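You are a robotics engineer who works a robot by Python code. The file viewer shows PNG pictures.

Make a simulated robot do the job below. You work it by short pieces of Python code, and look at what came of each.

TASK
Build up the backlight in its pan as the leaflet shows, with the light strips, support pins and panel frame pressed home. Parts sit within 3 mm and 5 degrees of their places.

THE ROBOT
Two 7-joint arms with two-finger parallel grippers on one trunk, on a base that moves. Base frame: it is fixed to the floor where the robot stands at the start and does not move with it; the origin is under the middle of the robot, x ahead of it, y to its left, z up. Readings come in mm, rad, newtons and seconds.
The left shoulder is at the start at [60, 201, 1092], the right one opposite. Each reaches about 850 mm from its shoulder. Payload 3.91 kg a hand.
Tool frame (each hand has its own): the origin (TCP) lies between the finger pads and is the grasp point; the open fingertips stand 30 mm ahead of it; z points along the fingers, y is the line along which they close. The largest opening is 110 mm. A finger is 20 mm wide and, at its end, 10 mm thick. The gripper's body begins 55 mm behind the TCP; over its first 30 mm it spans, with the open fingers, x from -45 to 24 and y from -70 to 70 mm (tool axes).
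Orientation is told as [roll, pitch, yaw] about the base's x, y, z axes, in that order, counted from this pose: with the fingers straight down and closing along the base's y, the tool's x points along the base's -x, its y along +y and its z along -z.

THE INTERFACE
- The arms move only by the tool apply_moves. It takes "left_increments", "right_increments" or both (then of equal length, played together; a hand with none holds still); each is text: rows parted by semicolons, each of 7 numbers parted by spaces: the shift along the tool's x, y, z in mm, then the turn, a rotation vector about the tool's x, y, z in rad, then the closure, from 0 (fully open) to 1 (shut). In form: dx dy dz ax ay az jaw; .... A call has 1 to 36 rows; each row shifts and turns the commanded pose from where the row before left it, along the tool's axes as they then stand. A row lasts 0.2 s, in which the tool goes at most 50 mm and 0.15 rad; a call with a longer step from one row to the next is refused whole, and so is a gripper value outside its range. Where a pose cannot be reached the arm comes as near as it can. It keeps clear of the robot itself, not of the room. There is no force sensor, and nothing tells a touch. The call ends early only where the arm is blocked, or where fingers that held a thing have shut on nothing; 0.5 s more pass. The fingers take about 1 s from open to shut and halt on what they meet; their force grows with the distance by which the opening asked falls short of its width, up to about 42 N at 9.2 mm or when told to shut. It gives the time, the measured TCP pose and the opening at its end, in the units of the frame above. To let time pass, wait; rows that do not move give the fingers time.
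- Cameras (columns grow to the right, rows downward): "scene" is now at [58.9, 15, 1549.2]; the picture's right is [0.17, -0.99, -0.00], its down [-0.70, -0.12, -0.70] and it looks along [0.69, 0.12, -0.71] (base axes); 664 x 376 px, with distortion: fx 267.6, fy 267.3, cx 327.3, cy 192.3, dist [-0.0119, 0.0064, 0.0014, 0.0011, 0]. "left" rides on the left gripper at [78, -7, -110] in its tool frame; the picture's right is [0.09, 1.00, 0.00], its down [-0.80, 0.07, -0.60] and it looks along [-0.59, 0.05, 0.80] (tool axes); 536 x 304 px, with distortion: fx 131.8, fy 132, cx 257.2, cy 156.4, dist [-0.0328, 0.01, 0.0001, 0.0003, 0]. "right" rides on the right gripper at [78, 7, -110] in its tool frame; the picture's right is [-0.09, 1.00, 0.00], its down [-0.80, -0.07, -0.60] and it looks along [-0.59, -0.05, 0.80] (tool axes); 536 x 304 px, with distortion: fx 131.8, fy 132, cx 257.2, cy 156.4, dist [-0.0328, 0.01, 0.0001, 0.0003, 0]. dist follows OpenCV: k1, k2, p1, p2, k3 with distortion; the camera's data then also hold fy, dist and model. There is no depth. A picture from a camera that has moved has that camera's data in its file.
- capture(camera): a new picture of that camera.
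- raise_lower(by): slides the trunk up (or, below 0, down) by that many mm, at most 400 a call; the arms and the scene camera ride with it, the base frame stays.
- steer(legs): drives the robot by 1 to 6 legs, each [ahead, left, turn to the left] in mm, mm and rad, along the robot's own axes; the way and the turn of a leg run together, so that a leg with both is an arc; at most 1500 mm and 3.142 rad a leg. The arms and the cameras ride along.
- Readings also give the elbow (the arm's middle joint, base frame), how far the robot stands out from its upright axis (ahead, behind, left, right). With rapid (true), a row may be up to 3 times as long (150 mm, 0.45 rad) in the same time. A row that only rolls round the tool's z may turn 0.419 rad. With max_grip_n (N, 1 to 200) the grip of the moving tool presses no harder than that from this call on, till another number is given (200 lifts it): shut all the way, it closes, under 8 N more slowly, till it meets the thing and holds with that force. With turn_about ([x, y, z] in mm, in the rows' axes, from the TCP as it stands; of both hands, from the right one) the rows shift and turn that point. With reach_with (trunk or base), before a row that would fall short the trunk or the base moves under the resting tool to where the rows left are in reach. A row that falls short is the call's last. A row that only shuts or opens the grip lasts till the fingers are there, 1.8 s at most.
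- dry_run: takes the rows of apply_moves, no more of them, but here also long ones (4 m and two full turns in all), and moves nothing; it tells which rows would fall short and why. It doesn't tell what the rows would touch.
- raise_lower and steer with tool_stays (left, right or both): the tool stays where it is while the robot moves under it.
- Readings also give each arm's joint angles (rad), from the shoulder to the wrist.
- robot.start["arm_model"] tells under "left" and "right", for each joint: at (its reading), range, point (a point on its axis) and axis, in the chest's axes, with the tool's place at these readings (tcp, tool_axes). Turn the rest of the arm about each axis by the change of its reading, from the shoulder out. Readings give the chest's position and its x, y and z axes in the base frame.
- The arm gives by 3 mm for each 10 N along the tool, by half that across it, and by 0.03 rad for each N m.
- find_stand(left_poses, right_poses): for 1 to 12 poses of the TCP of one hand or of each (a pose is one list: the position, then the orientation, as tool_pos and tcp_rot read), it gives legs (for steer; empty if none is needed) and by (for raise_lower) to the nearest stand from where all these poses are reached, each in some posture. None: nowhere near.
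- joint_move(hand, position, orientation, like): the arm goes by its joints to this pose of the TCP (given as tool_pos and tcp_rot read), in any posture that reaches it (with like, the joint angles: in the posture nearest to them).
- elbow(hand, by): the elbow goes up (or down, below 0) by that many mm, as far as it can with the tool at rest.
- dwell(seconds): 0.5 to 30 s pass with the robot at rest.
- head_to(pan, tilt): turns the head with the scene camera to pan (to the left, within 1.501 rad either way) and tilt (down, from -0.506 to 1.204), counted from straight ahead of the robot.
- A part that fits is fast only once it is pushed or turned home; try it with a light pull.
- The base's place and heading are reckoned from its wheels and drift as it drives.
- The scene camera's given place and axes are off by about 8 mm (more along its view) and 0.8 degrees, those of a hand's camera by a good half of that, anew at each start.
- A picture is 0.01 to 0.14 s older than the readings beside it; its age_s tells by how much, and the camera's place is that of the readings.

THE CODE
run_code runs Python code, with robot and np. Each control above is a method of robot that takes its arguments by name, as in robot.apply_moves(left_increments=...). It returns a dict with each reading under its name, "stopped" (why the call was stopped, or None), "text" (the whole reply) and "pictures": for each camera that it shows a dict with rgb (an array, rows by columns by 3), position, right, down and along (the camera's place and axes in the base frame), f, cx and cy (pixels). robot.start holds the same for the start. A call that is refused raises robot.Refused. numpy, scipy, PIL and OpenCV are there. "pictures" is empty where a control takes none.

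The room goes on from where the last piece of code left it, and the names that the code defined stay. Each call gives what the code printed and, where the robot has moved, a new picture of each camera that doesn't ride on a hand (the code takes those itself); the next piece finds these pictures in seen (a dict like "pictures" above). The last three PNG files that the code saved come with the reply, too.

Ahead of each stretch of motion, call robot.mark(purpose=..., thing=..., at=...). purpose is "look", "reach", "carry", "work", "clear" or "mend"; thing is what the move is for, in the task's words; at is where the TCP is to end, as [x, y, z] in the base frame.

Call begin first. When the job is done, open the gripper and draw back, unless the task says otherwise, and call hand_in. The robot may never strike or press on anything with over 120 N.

Request:
begin()

```text
The code runs in /workdir/runs/start0.
time: 0.0
left_tool_pos: [388.2, 339.9, 1152.2]
left_tcp_rot: [0.001, 0.002, 0.0]
left_width: 110.0
left_joint angles: [0.031, 0.058, -0.089, 1.644, -0.347, 1.405, -0.07]
left_elbow: [80.0, 316.3, 1408.6]
right_tool_pos: [400.2, -382.3, 1216.6]
right_tcp_rot: [0.0, 0.001, 0.0]
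right_width: 109.9
right_joint angles: [0.017, 0.101, -0.171, 1.356, -0.326, 1.616, -0.213]
right_elbow: [95.5, -313.0, 1409.0]
trunk travel left (down, up): [-536.0, 54.0]
robot x, y, heading: [-2.6, -2.2, 0.001]
stands out: [445.0, 287.0, 409.0, 453.0]
chest position: [1.7, 0.6, 1092.1]
chest axes: [[1.0, 0.0, -0.0013], [0.0, 1.0, 0.0001], [0.0013, -0.0001, 1.0]]
head pan, tilt: [0.173, 0.794]
at 0 s; pictures: scene
```

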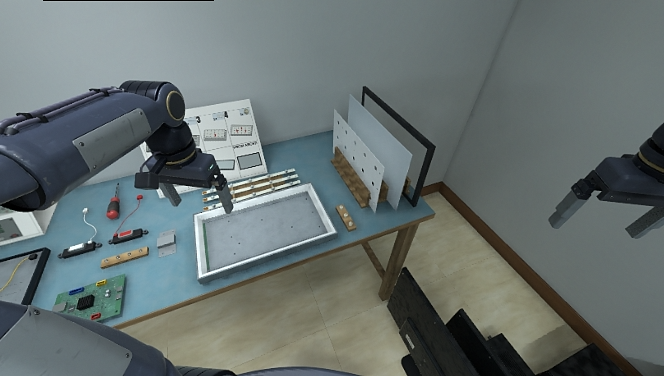

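```python
import numpy as np, cv2
from PIL import Image
print(robot.start.keys())
print({k:v for k,v in robot.start.items() if k not in('pictures','text')})
p=robot.capture(camera='scene')
print(p.keys())
s=p['pictures']['scene']
print({k:v for k,v in s.items() if k!='rgb'})
def save(rgb,name,box=None,sc=1):
    im=Image.fromarray(rgb.astype(np.uint8))
    if box: im=im.crop(box)
    im=im.resize((int(im.width*sc),int(im.height*sc)),Image.BICUBIC)
    im.save(name)
save(s['rgb'],'a.png',(130,70,450,300),4)
l=robot.capture(camera='left')['pictures']['left']; r=robot.capture(camera='right')['pictures']['right']
save(l['rgb'],'l.png',None,2.5); save(r['rgb'],'r.png',None,2)
```

```text
dict_keys(['stopped', 'text', 'time', 'left_tool_pos', 'left_tcp_rot', 'left_width', 'left_joint angles', 'left_elbow', 'right_tool_pos', 'right_tcp_rot', 'right_width', 'right_joint angles', 'right_elbow', 'trunk travel left (down, up)', 'robot x, y, heading', 'stands out', 'chest position', 'chest axes', 'head pan, tilt', 'pictures', 'arm_model'])
{'stopped': None, 'time': 0.0, 'left_tool_pos': [388.2, 339.9, 1152.2], 'left_tcp_rot': [0.001, 0.002, 0.0], 'left_width': 110.0, 'left_joint angles': [0.031, 0.058, -0.089, 1.644, -0.347, 1.405, -0.07], 'left_elbow': [80.0, 316.3, 1408.6], 'right_tool_pos': [400.2, -382.3, 1216.6], 'right_tcp_rot': [0.0, 0.001, 0.0], 'right_width': 109.9, 'right_joint angles': [0.017, 0.101, -0.171, 1.356, -0.326, 1.616, -0.213], 'right_elbow': [95.5, -313.0, 1409.0], 'trunk travel left (down, up)': [-536.0, 54.0], 'robot x, y, heading': [-2.6, -2.2, 0.001], 'stands out': [445.0, 287.0, 409.0, 453.0], 'chest position': [1.7, 0.6, 1092.1], 'chest axes': [[1.0, 0.0, -0.0013], [0.0, 1.0, 0.0001], [0.0013, -0.0001, 1.0]], 'head pan, tilt': [0.173, 0.794], 'arm_model':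 {'left': {'at': [0.03211, 0.0576, -0.08866, 1.64445, -0.34715, 1.40569, -0.06894], 'range': [[-2.25147, 2.25147], [-1.46608, 2.05949], [-2.56563, 2.56563], [0.03491, 2.6529], [-2.86234, 2.86234], [-2.00713, 2.00713], [-3.00197, 3.00197]], 'point': [[58.8, 146.3, -150.9], [58.6, 201.5, 0.3], [64.3, 236.4, 95.3], [77.7, 317.8, 317.1], [176.0, 324.6, 300.8], [384.8, 339.0, 266.3], [384.9, 339.0, 196.3]], 'axis': [[-0.0012, 0.343, 0.9394], [-0.0317, 0.9389, -0.3428], [-0.0564, -0.3441, -0.9372], [-0.12, 0.9342, -0.3358], [-0.9843, -0.068, 0.1628], [-0.0689, 0.9976, -0.0001], [-0.0016, 0.0, 1.0]], 'slides': [False, False, False, False, False, False, False], 'tcp': [385.1, 339.0, 61.3], 'tool_axes': [[-1.0, 0.0001, -0.0016], [0.0001, 1.0, 0.0], [0.0016, 0.0, -1.0]]}, 'right': {'at': [0.01763, 0.10105, -0.17052, 1.35542, -0.32673, 1.61635, -0.21345], 'range': [[-2.25147, 2.25147], [-1.46608, 2.05949], [-2.56563, 2.56563], [0.03491, 2.6529], [-2.86234, 2.86234], [-2.00713, 2.00713], [-3.00197, 3.00197]], 'point': [[58.8, -146.2, -150.9], [58.6, -201.3, 0.3], [68.7, -236.1, 95.0], [92.3, -317.2, 316.0], [189.8, -338.3, 320.8], [396.9, -383.2, 330.7], [397.0, -383.2, 260.7]], 'axis': [[0.0012, 0.3428, -0.9394], [0.0171, 0.9392, 0.3428], [0.0996, -0.3428, 0.9341], [0.1858, 0.9287, 0.321], [0.9762, -0.2115, 0.0471], [0.2118, 0.9773, 0.0003], [0.0016, 0.0, -1.0]], 'slides': [False, False, False, False, False, False, False], 'tcp': [397.2, -383.2, 125.7], 'tool_axes': [[-1.0, 0.0, -0.0016], [0.0, 1.0, 0.0], [0.0016, 0.0, -1.0]]}}}
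dict_keys(['stopped', 'text', 'taken', 'pictures'])
{'position': array([  58.9,   15. , 1549.2]), 'right': array([ 1.711e-01, -9.853e-01, -3.000e-04]), 'down': array([-0.7036, -0.122 , -0.7   ]), 'along': array([ 0.6897,  0.12  , -0.7141]), 'f': 267.6, 'cx': 327.3, 'cy': 192.3, 'fy': 267.3, 'dist': array([-0.0119,  0.0064,  0.0014,  0.0011,  0.    ]), 'model': 'radial', 'age_s': 0.031}
at 0 s; pictures: a.png, l.png, r.png
```

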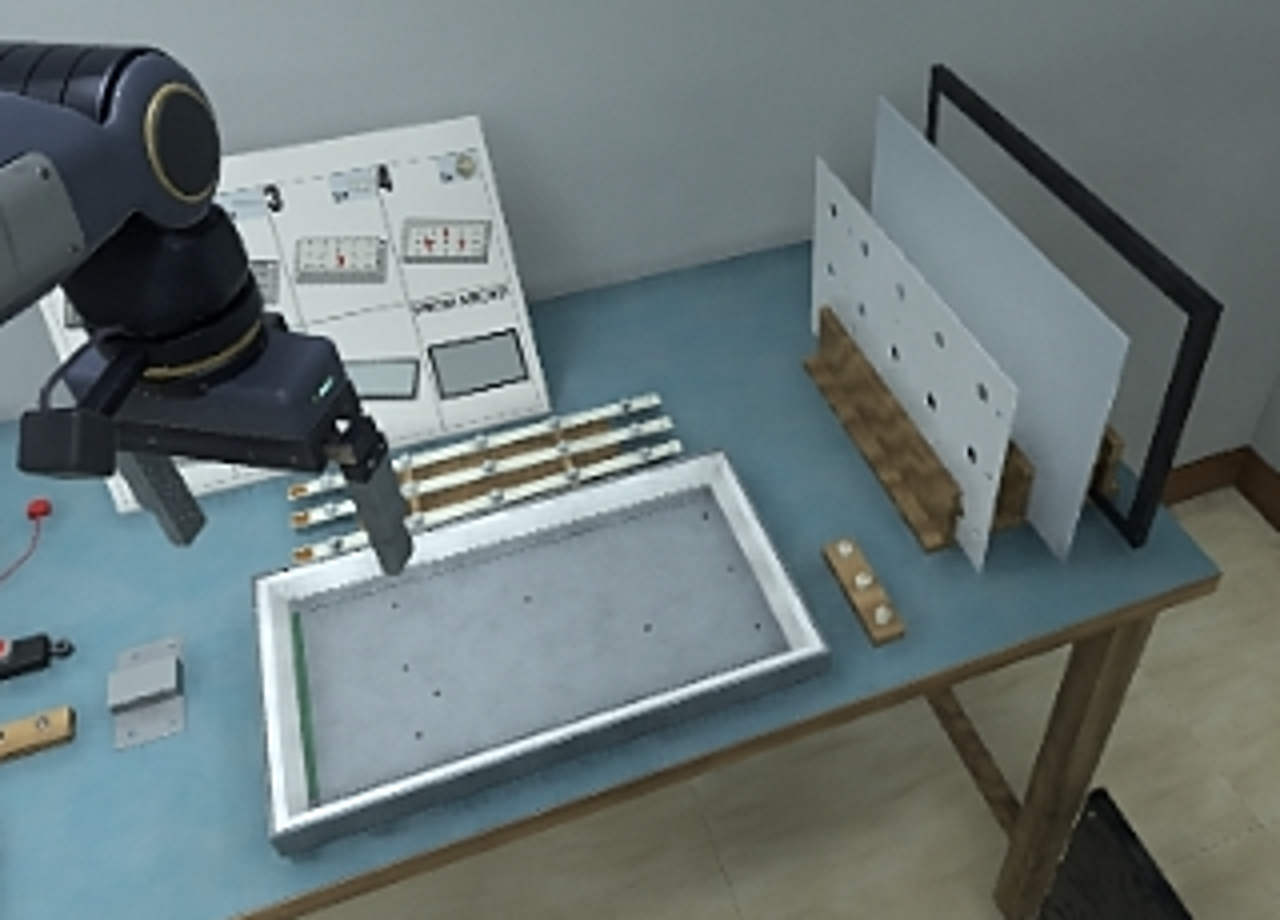

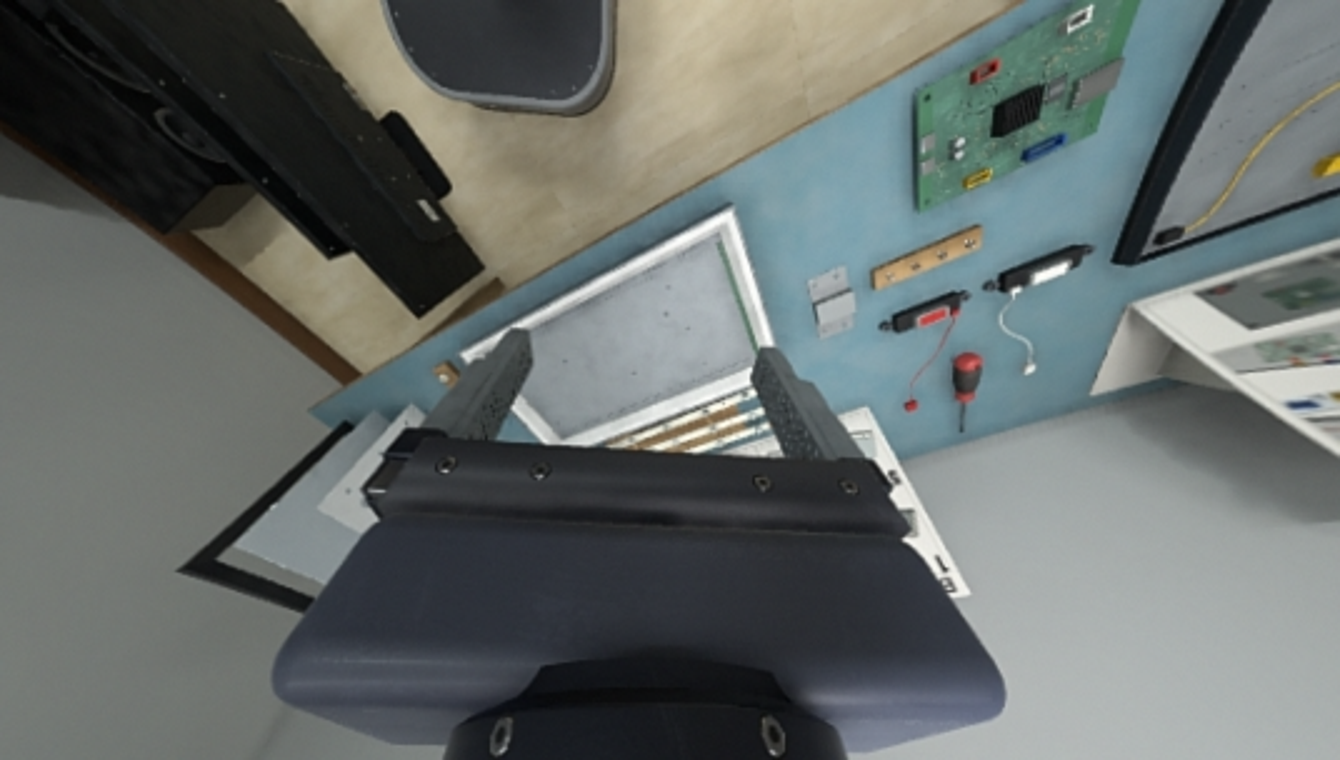

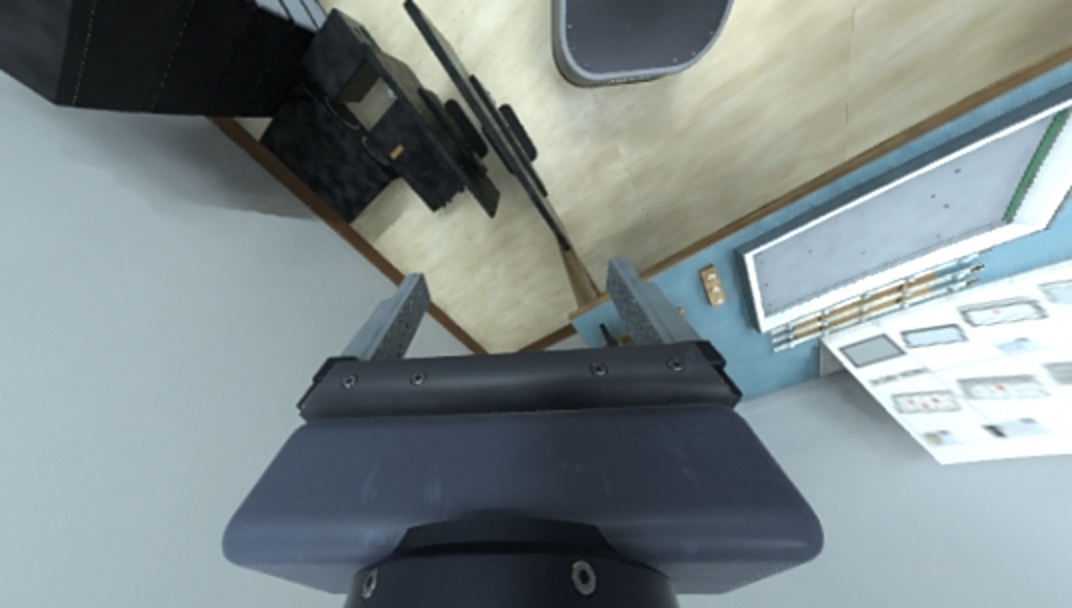

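```python
from scipy.spatial.transform import Rotation as Rot
def K(c): return np.array([[c['f'],0,c['cx']],[0,c.get('fy',c['f']),c['cy']],[0,0,1.]])
def Rc(c):
    R=np.array([c['right'],c['down'],c['along']],float)
    u,_,vt=np.linalg.svd(R); return u@vt
def ray(c,uv):
    n=cv2.undistortPoints(np.array([[uv]],float),K(c),np.array(c['dist'],float))[0,0]
    d=Rc(c).T@np.array([n[0],n[1],1.]); return np.array(c['position'],float),d/np.linalg.norm(d)
def onz(c,uv,z):
    o,d=ray(c,uv); return o+d*(z-o[2])/d[2]
def proj(c,P):
    P=np.atleast_2d(np.array(P,float)); q=(P-np.array(c['position']))@Rc(c).T
    uv,_=cv2.projectPoints(q,np.zeros(3),np.zeros(3),K(c),np.array(c['dist'],float)); return uv[:,0]
def tri(obs):
    A=np.zeros((3,3));b=np.zeros(3)
    for c,uv in obs:
        o,d=ray(c,uv); M=np.eye(3)-np.outer(d,d); A+=M;b+=M@o
    P=np.linalg.solve(A,b)
    return P,[np.round(proj(c,P)[0]-np.array(uv),1) for c,uv in obs]
np.set_printoptions(precision=2,suppress=True,linewidth=150)
A=lambda x,y:(130+(x+.5)/4-.5,70+(y+.5)/4-.5)
L=lambda x,y:((x+.5)/2.5-.5,(y+.5)/2.5-.5)
R_=lambda x,y:((x+.5)/2-.5,(y+.5)/2-.5)
print('table corner',tri([(s,A(1219,574)),(l,L(309,410)),(r,R_(570,317))]))
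print('pan near-left',tri([(s,A(273,838)),(l,L(732,205))]))
print('pan near-right',tri([(s,A(829,650)),(l,L(460,354)),(r,R_(743,252))]))
print('pan far-right',tri([(s,A(722,452)),(r,R_(762,332))]))
print('red plug',tri([(s,A(39,508)),(l,L(911,406))]))
print('leaflet top right',tri([(s,A(476,116)),(r,R_(940,463))]))
s0,l0,r0=s,l,r
```

```text
table corner (array([ 753.33, -268.69,  786.33]), [array([0.7, 0.8]), array([ 0.3, -1. ]), array([0.5, 1.4])])
pan near-left (array([349.75, 440.96, 828.25]), [array([ 0.9, -0.5]), array([ 0.7, -0.7])])
pan near-right (array([581.4 ,  73.74, 824.54]), [array([0. , 0.2]), array([-0. , -0.9]), array([0.1, 1. ])])
pan far-right (array([804.08, 213.28, 823.53]), [array([ 0. , -0.6]), array([-0.1, -0.4])])
red plug (array([710.21, 965.78, 702.12]), [array([0.2, 0.1]), array([0.2, 0.1])])
leaflet top right (array([1001.77,  495.71, 1057.27]), [array([ 0.2, -1.2]), array([-0.6, -1.2])])
at 0 s; pictures: none, as the robot has not moved
```

```python
def rect(c,O,ex,ey,w,h,res,name=None,interp=cv2.INTER_CUBIC):
    # image: column along ex, row along ey, origin O top-left
    xs=np.arange(int(w*res))/res; ys=np.arange(int(h*res))/res
    X,Y=np.meshgrid(xs,ys)
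    P=np.array(O,float)+X[...,None]*np.array(ex)+Y[...,None]*np.array(ey)
    q=(P-np.array(c['position']))@Rc(c).T
    x=q[...,0]/q[...,2]; y=q[...,1]/q[...,2]; r2=x*x+y*y
    k1,k2,p1,p2,k3=c['dist']; f=1+k1*r2+k2*r2*r2
    xd=x*f+2*p1*x*y+p2*(r2+2*x*x); yd=y*f+p1*(r2+2*y*y)+2*p2*x*y
    u=(c['f']*xd+c['cx']); v=(c['fy']*yd+c['cy']); u[q[...,2]<1]=-10
    im=cv2.remap(np.asarray(c['rgb']),u.astype(np.float32),v.astype(np.float32),interp)
    if name: Image.fromarray(np.clip(im,0,255).astype(np.uint8)).save(name)
    return im
th=0.562; fw=np.array([np.cos(th),np.sin(th),0]); lf=np.array([-np.sin(th),np.cos(th),0]); up=np.array([0,0,1.])
im=rect(s,fw*1300+lf*900+up*787,-lf,-fw,1700,1000,0.8).copy()
for a in range(300,1301,100):
    y=int((1300-a)*.8); cv2.line(im,(0,y),(20,y),(255,0,0)); cv2.putText(im,str(a),(22,y+4),0,.45,(255,0,0))
for b in range(-800,901,100):
    x=int((900-b)*.8); cv2.line(im,(x,0),(x,20),(255,0,0)); cv2.putText(im,str(b),(x-15,35),0,.45,(255,0,0))
Image.fromarray(im).save('top.png')
def avg(cam,n=8):
    cs=[robot.capture(camera=cam)['pictures'][cam] for _ in range(n)]
    c=dict(cs[-1]); c['rgb']=np.mean([x['rgb'].astype(np.float32) for x in cs],0).astype(np.float32)
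    print(cam,'frame diff',np.std(cs[0]['rgb'].astype(float)-cs[-1]['rgb']))
    return c
sa=avg('scene',3)
save(sa['rgb'],'a.png',(150,90,280,205),8)
save(r['rgb'][::-1,::-1],'r.png',(0,50,180,290),5)
```

```text
scene frame diff 1.092466812366833
at 0 s; pictures: top.png, a.png, r.png
```

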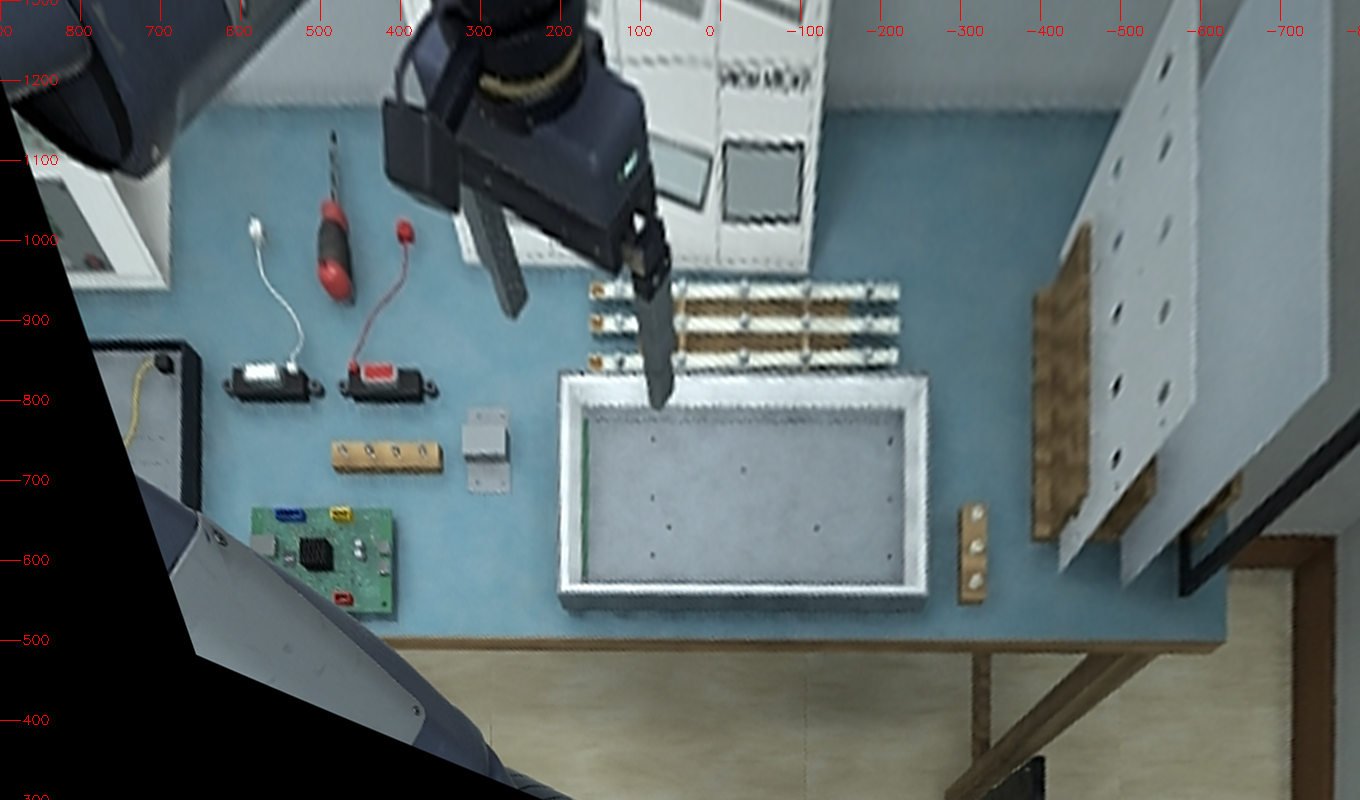

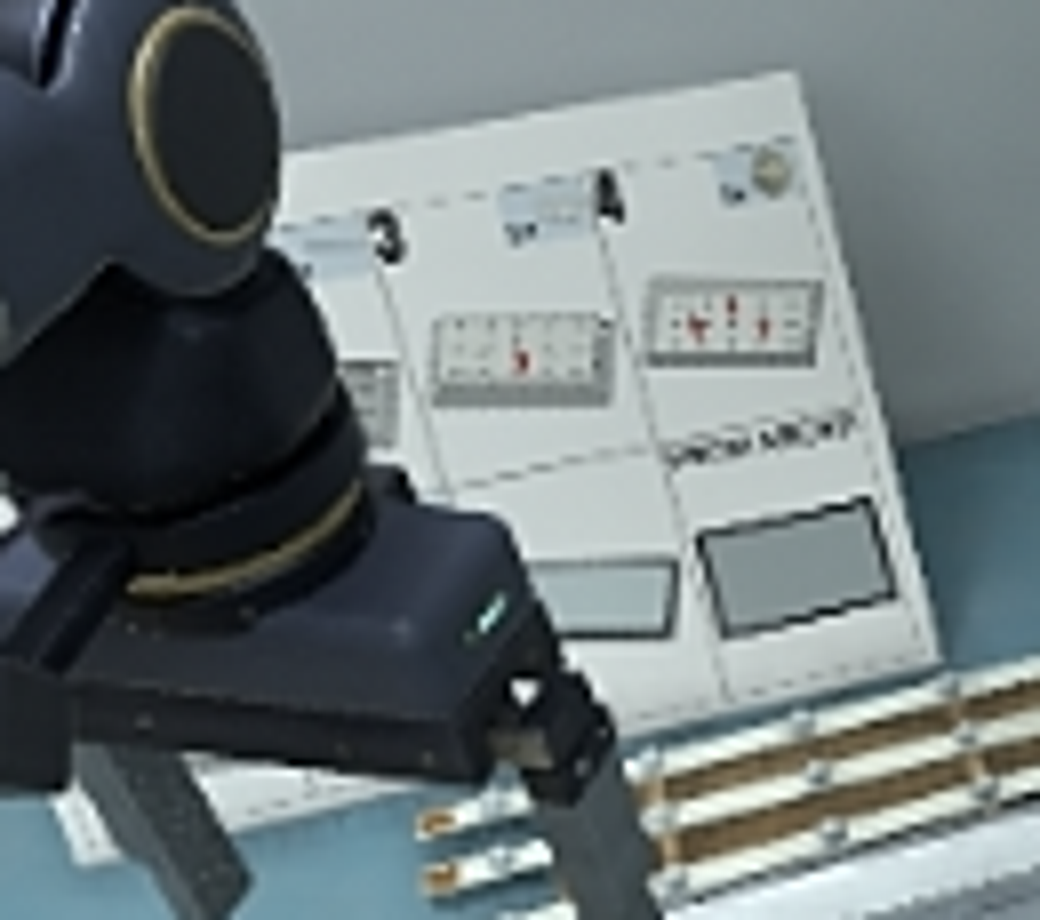

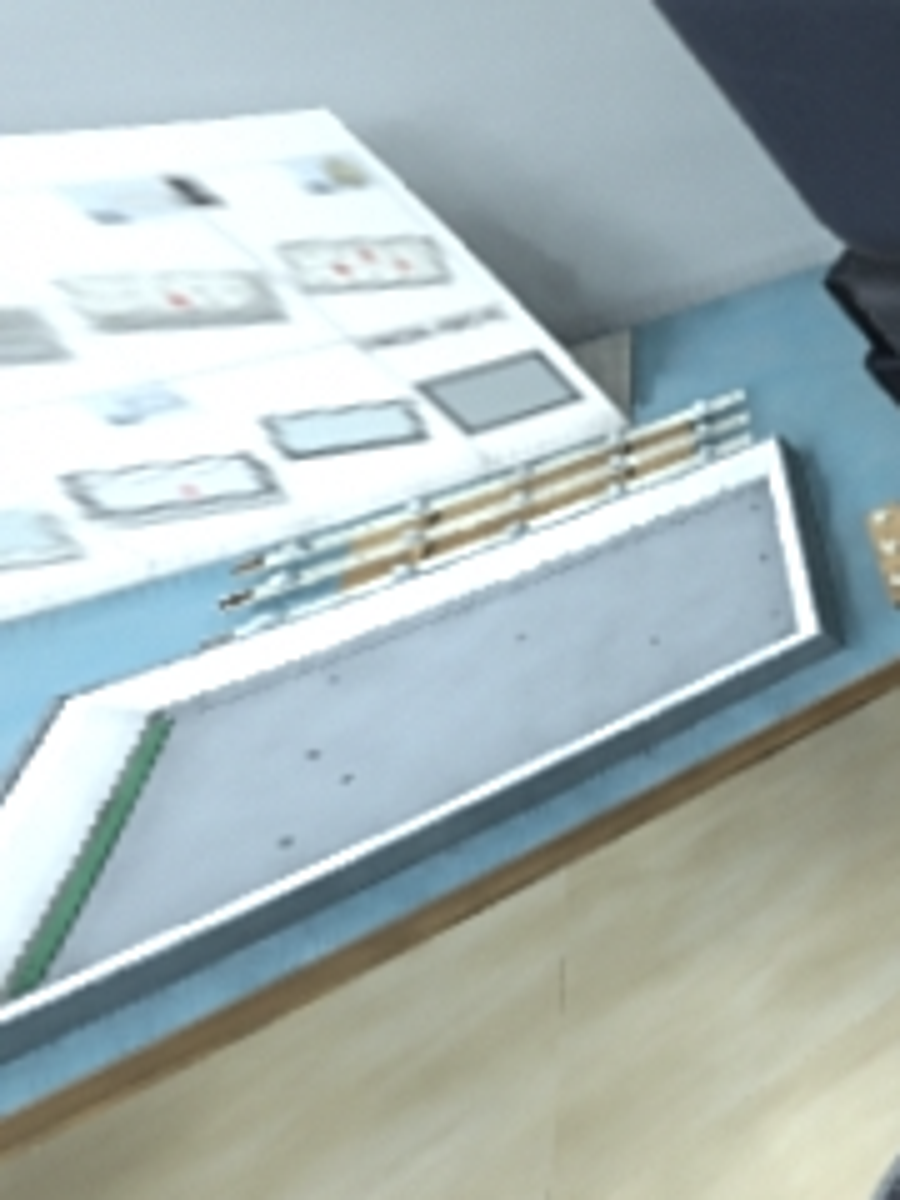

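```python
def grid(im,f0,l0_,res,step=100,col=(255,0,0)):
    im=np.ascontiguousarray(np.clip(im,0,255).astype(np.uint8)); H,W=im.shape[:2]
    for a in np.arange(np.floor(f0/step)*step,f0-H/res,-step):
        y=int(round((f0-a)*res)); cv2.line(im,(0,y),(12,y),col); cv2.putText(im,str(int(a)),(14,y+4),0,.4,col)
    for b in np.arange(np.floor(l0_/step)*step,l0_-W/res,-step):
        x=int(round((l0_-b)*res)); cv2.line(im,(x,0),(x,12),col); cv2.putText(im,str(int(b)),(x-15,25),0,.4,col)
    return im
ims=[grid(rect(c,fw*800+lf*600,-lf,-fw,1500,1300,0.45),800,600,.45) for c in (s,l,r)]
Image.fromarray(np.hstack(ims)).save('top.png')
T=lambda P:np.array([P@fw,P@lf,P[2]])
P,e=tri([(s,(404,267)),(l,L(418,316)),(r,R_(567,250))]);print(T(P),e)
for nm,a in [('refl top near',(1017,385)),('refl top far',(818,155)),('dif top near',(1129,338)),('dif top far',(880,96)),('frame top near',(1222,305)),('frame top far',(935,65)),('refl bot',(980,573)),('dif bot',(1062,563)),('frame bot',(1140,547))]:
    o,d=ray(s,A(*a))
    ll={'r':-424,'d':-500,'f':-573}[nm[0]]
    print(nm,T(o+d*(ll-o@lf)/(d@lf)))
```

```text
[ 477.82 -566.88  458.76] [array([1.1, 0.6]), array([ 0.4, -0.1]), array([0.5, 0.4])]
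refl top near [ 582.68 -424.   1014.08]
refl top far [ 971.81 -424.   1015.54]
dif top near [ 558.84 -500.   1054.49]
dif top far [ 990.88 -500.   1055.8 ]
frame top near [ 549.8  -573.   1070.94]
frame top far [1012.47 -573.   1066.92]
refl bot [ 583.12 -424.    787.37]
dif bot [ 563.71 -500.    788.83]
frame bot [ 547.3  -573.    797.17]
at 0 s; pictures: none, as the robot has not moved
```

View /workdir/runs/start0/top.png

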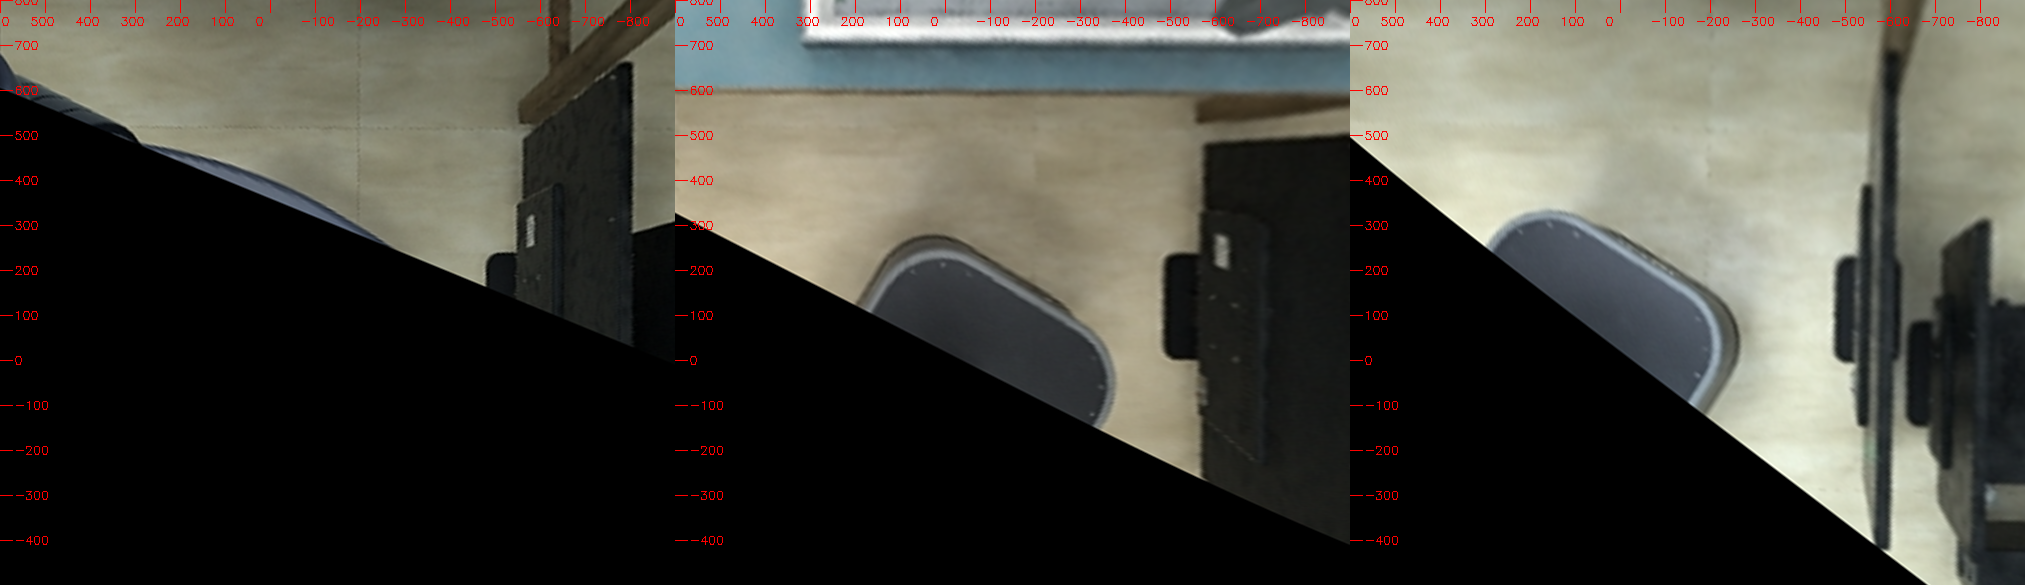

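```python
def B(f,l,z): return fw*f+lf*l+up*z
d=np.array([270,-20.]); h=th/2
leg=np.array([[np.cos(h),-np.sin(h)],[np.sin(h),np.cos(h)]])@d/(np.sin(h)/h)
print(leg)
robot.mark(purpose='reach',thing='light strips',at=list(B(670,-402,1217)))
st=robot.steer(legs=[[float(leg[0]),float(leg[1]),th]])
print(st['text'])
s=avg('scene',4)
save(s['rgb'],'a.png',None,2)
```

```text
[268.48  56.4 ]
time: 2.3
left_tool_pos: [380.6, 624.1, 1151.2]
left_tcp_rot: [0.0, 0.002, 0.573]
left_width: 110.0
left_joint angles: [0.031, 0.059, -0.089, 1.642, -0.347, 1.407, -0.068]
left_elbow: [130.1, 436.9, 1408.2]
right_tool_pos: [783.2, 24.2, 1216.5]
right_tcp_rot: [0.0, 0.002, 0.576]
right_width: 109.9
right_joint angles: [0.017, 0.103, -0.171, 1.354, -0.326, 1.618, -0.213]
right_elbow: [488.7, -84.6, 1407.5]
trunk travel left (down, up): [-536.0, 54.0]
robot x, y, heading: [241.1, 127.6, 0.577]
stands out: [446.0, 287.0, 409.0, 453.0]
chest position: [238.3, 128.9, 1092.5]
chest axes: [[0.8398, 0.5429, -0.0016], [-0.5429, 0.8398, 0.0], [0.0013, 0.0009, 1.0]]
head pan, tilt: [0.173, 0.794]
scene frame diff 1.0964500404497113
at 2 s; pictures: scene, a.png
```

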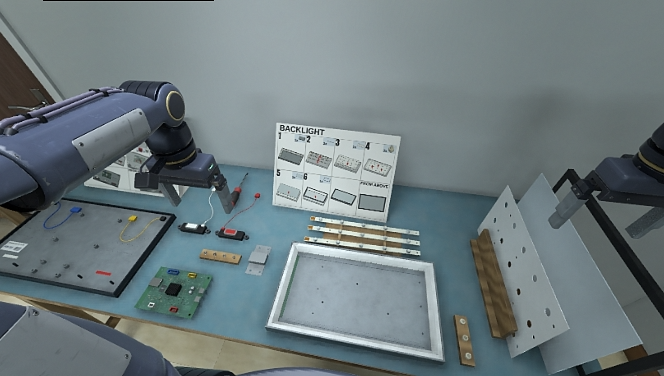

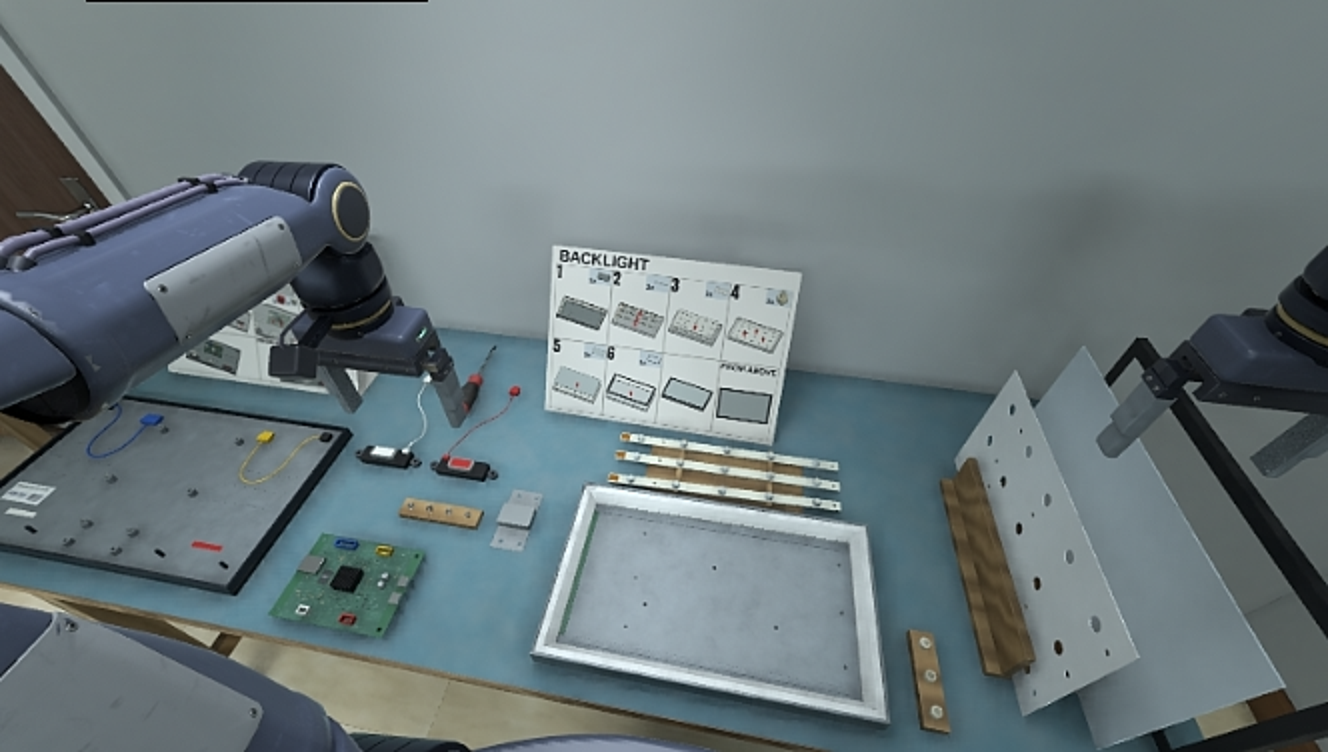

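```python
s1=s; l1=avg('left',4); r1=avg('right',4)
robot.mark(purpose='look',thing='pan and parts',at=st['right_tool_pos'])
st=robot.head_to(pan=-0.15,tilt=1.08)
s=s2=avg('scene',4)
save(s['rgb'],'a.png',(130,20,580,330),3.2)
save(s1['rgb'],'b.png',(266,118,406,226),9)
save(r1['rgb'][::-1,::-1],'r.png',None,2.5)
```

```text
left frame diff 1.9889245458139517
right frame diff 3.5247866611186973
scene frame diff 1.0948926227315758
at 4 s; pictures: scene, a.png, b.png, r.png
```

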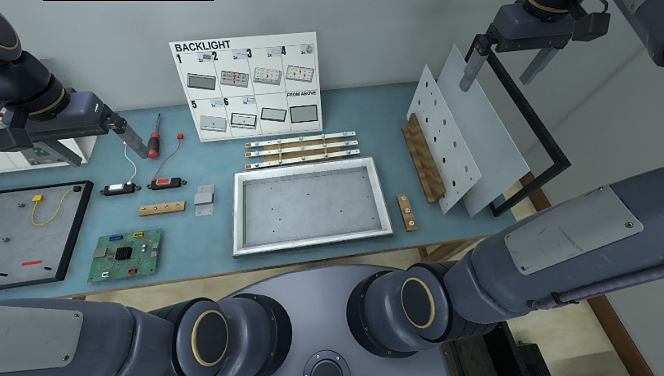

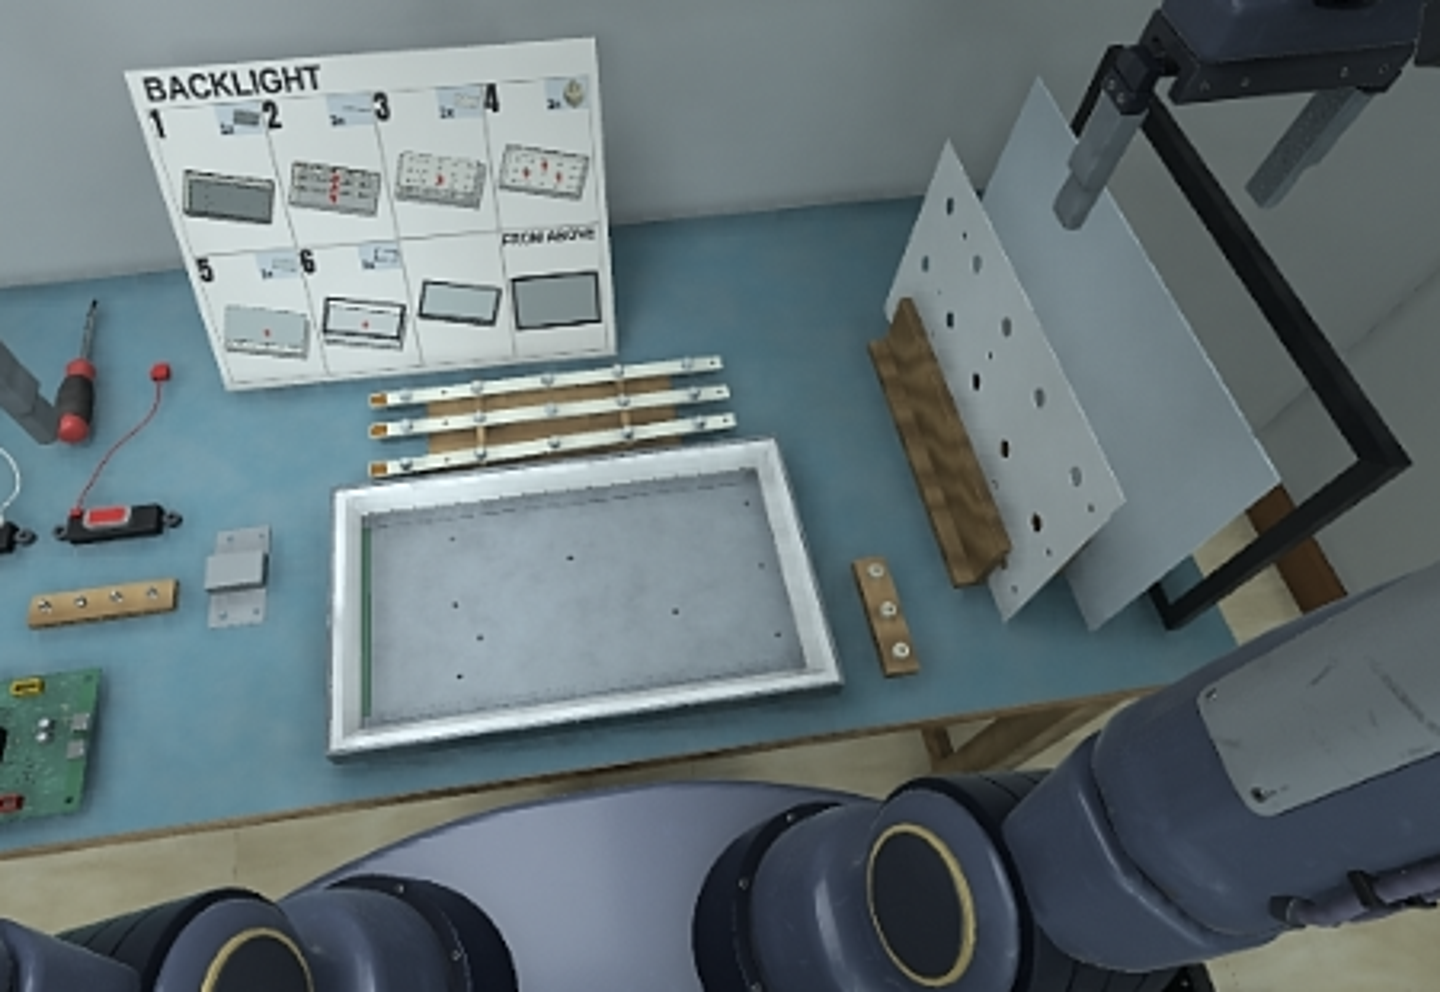

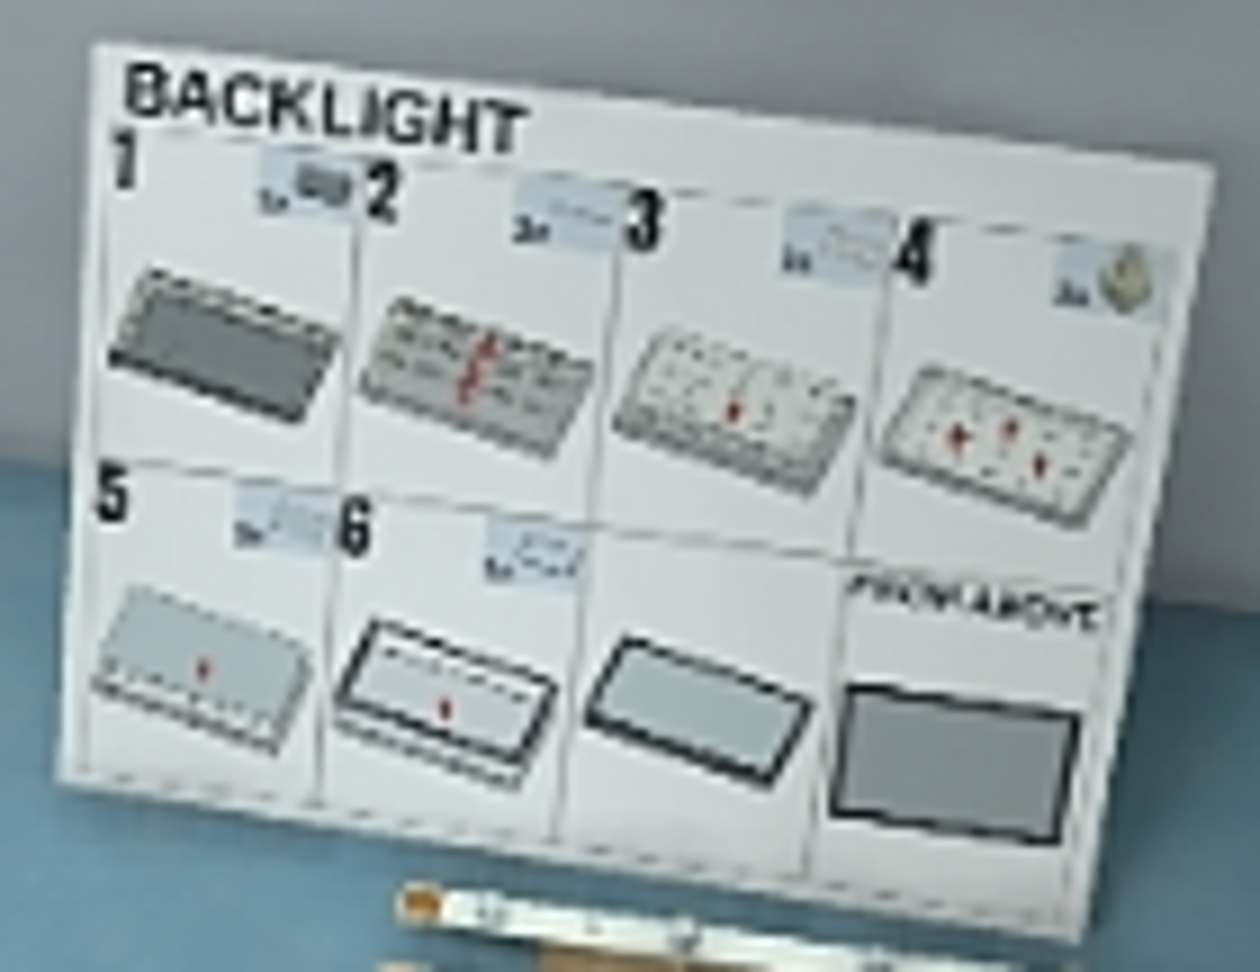

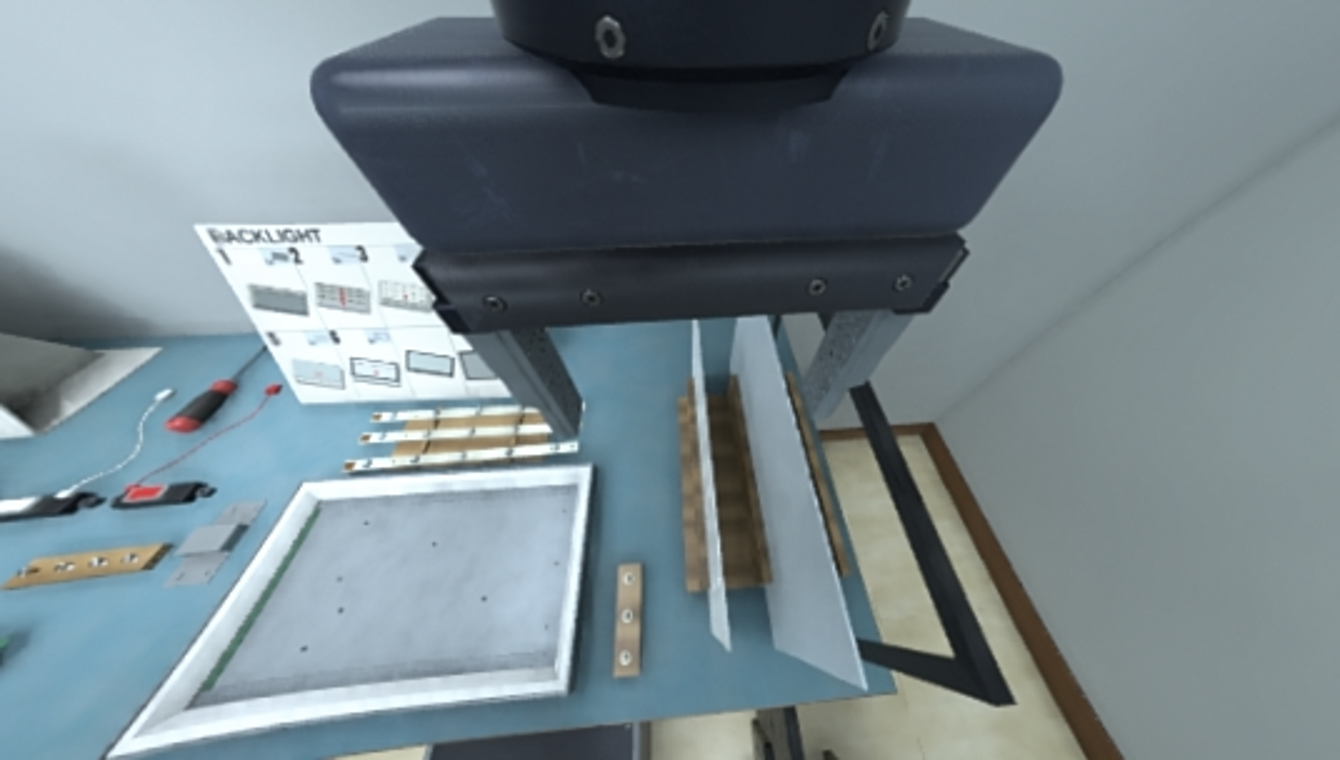

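```python
def top(c,f0,f1,l0_,l1_,z,res,name=None,step=50):
    im=grid(rect(c,B(f1,l0_,z),-lf,-fw,l0_-l1_,f1-f0,res),f1,l0_,res,step)
    if name: Image.fromarray(im).save(name)
    return im
top(s2,490,980,230,-380,790,2.2,'a.png');top(s1,490,980,230,-380,790,2.2,'b.png');top(r1,490,980,230,-380,790,2.2,'c.png')
```

```text
at 4 s; pictures: a.png, b.png, c.png
```

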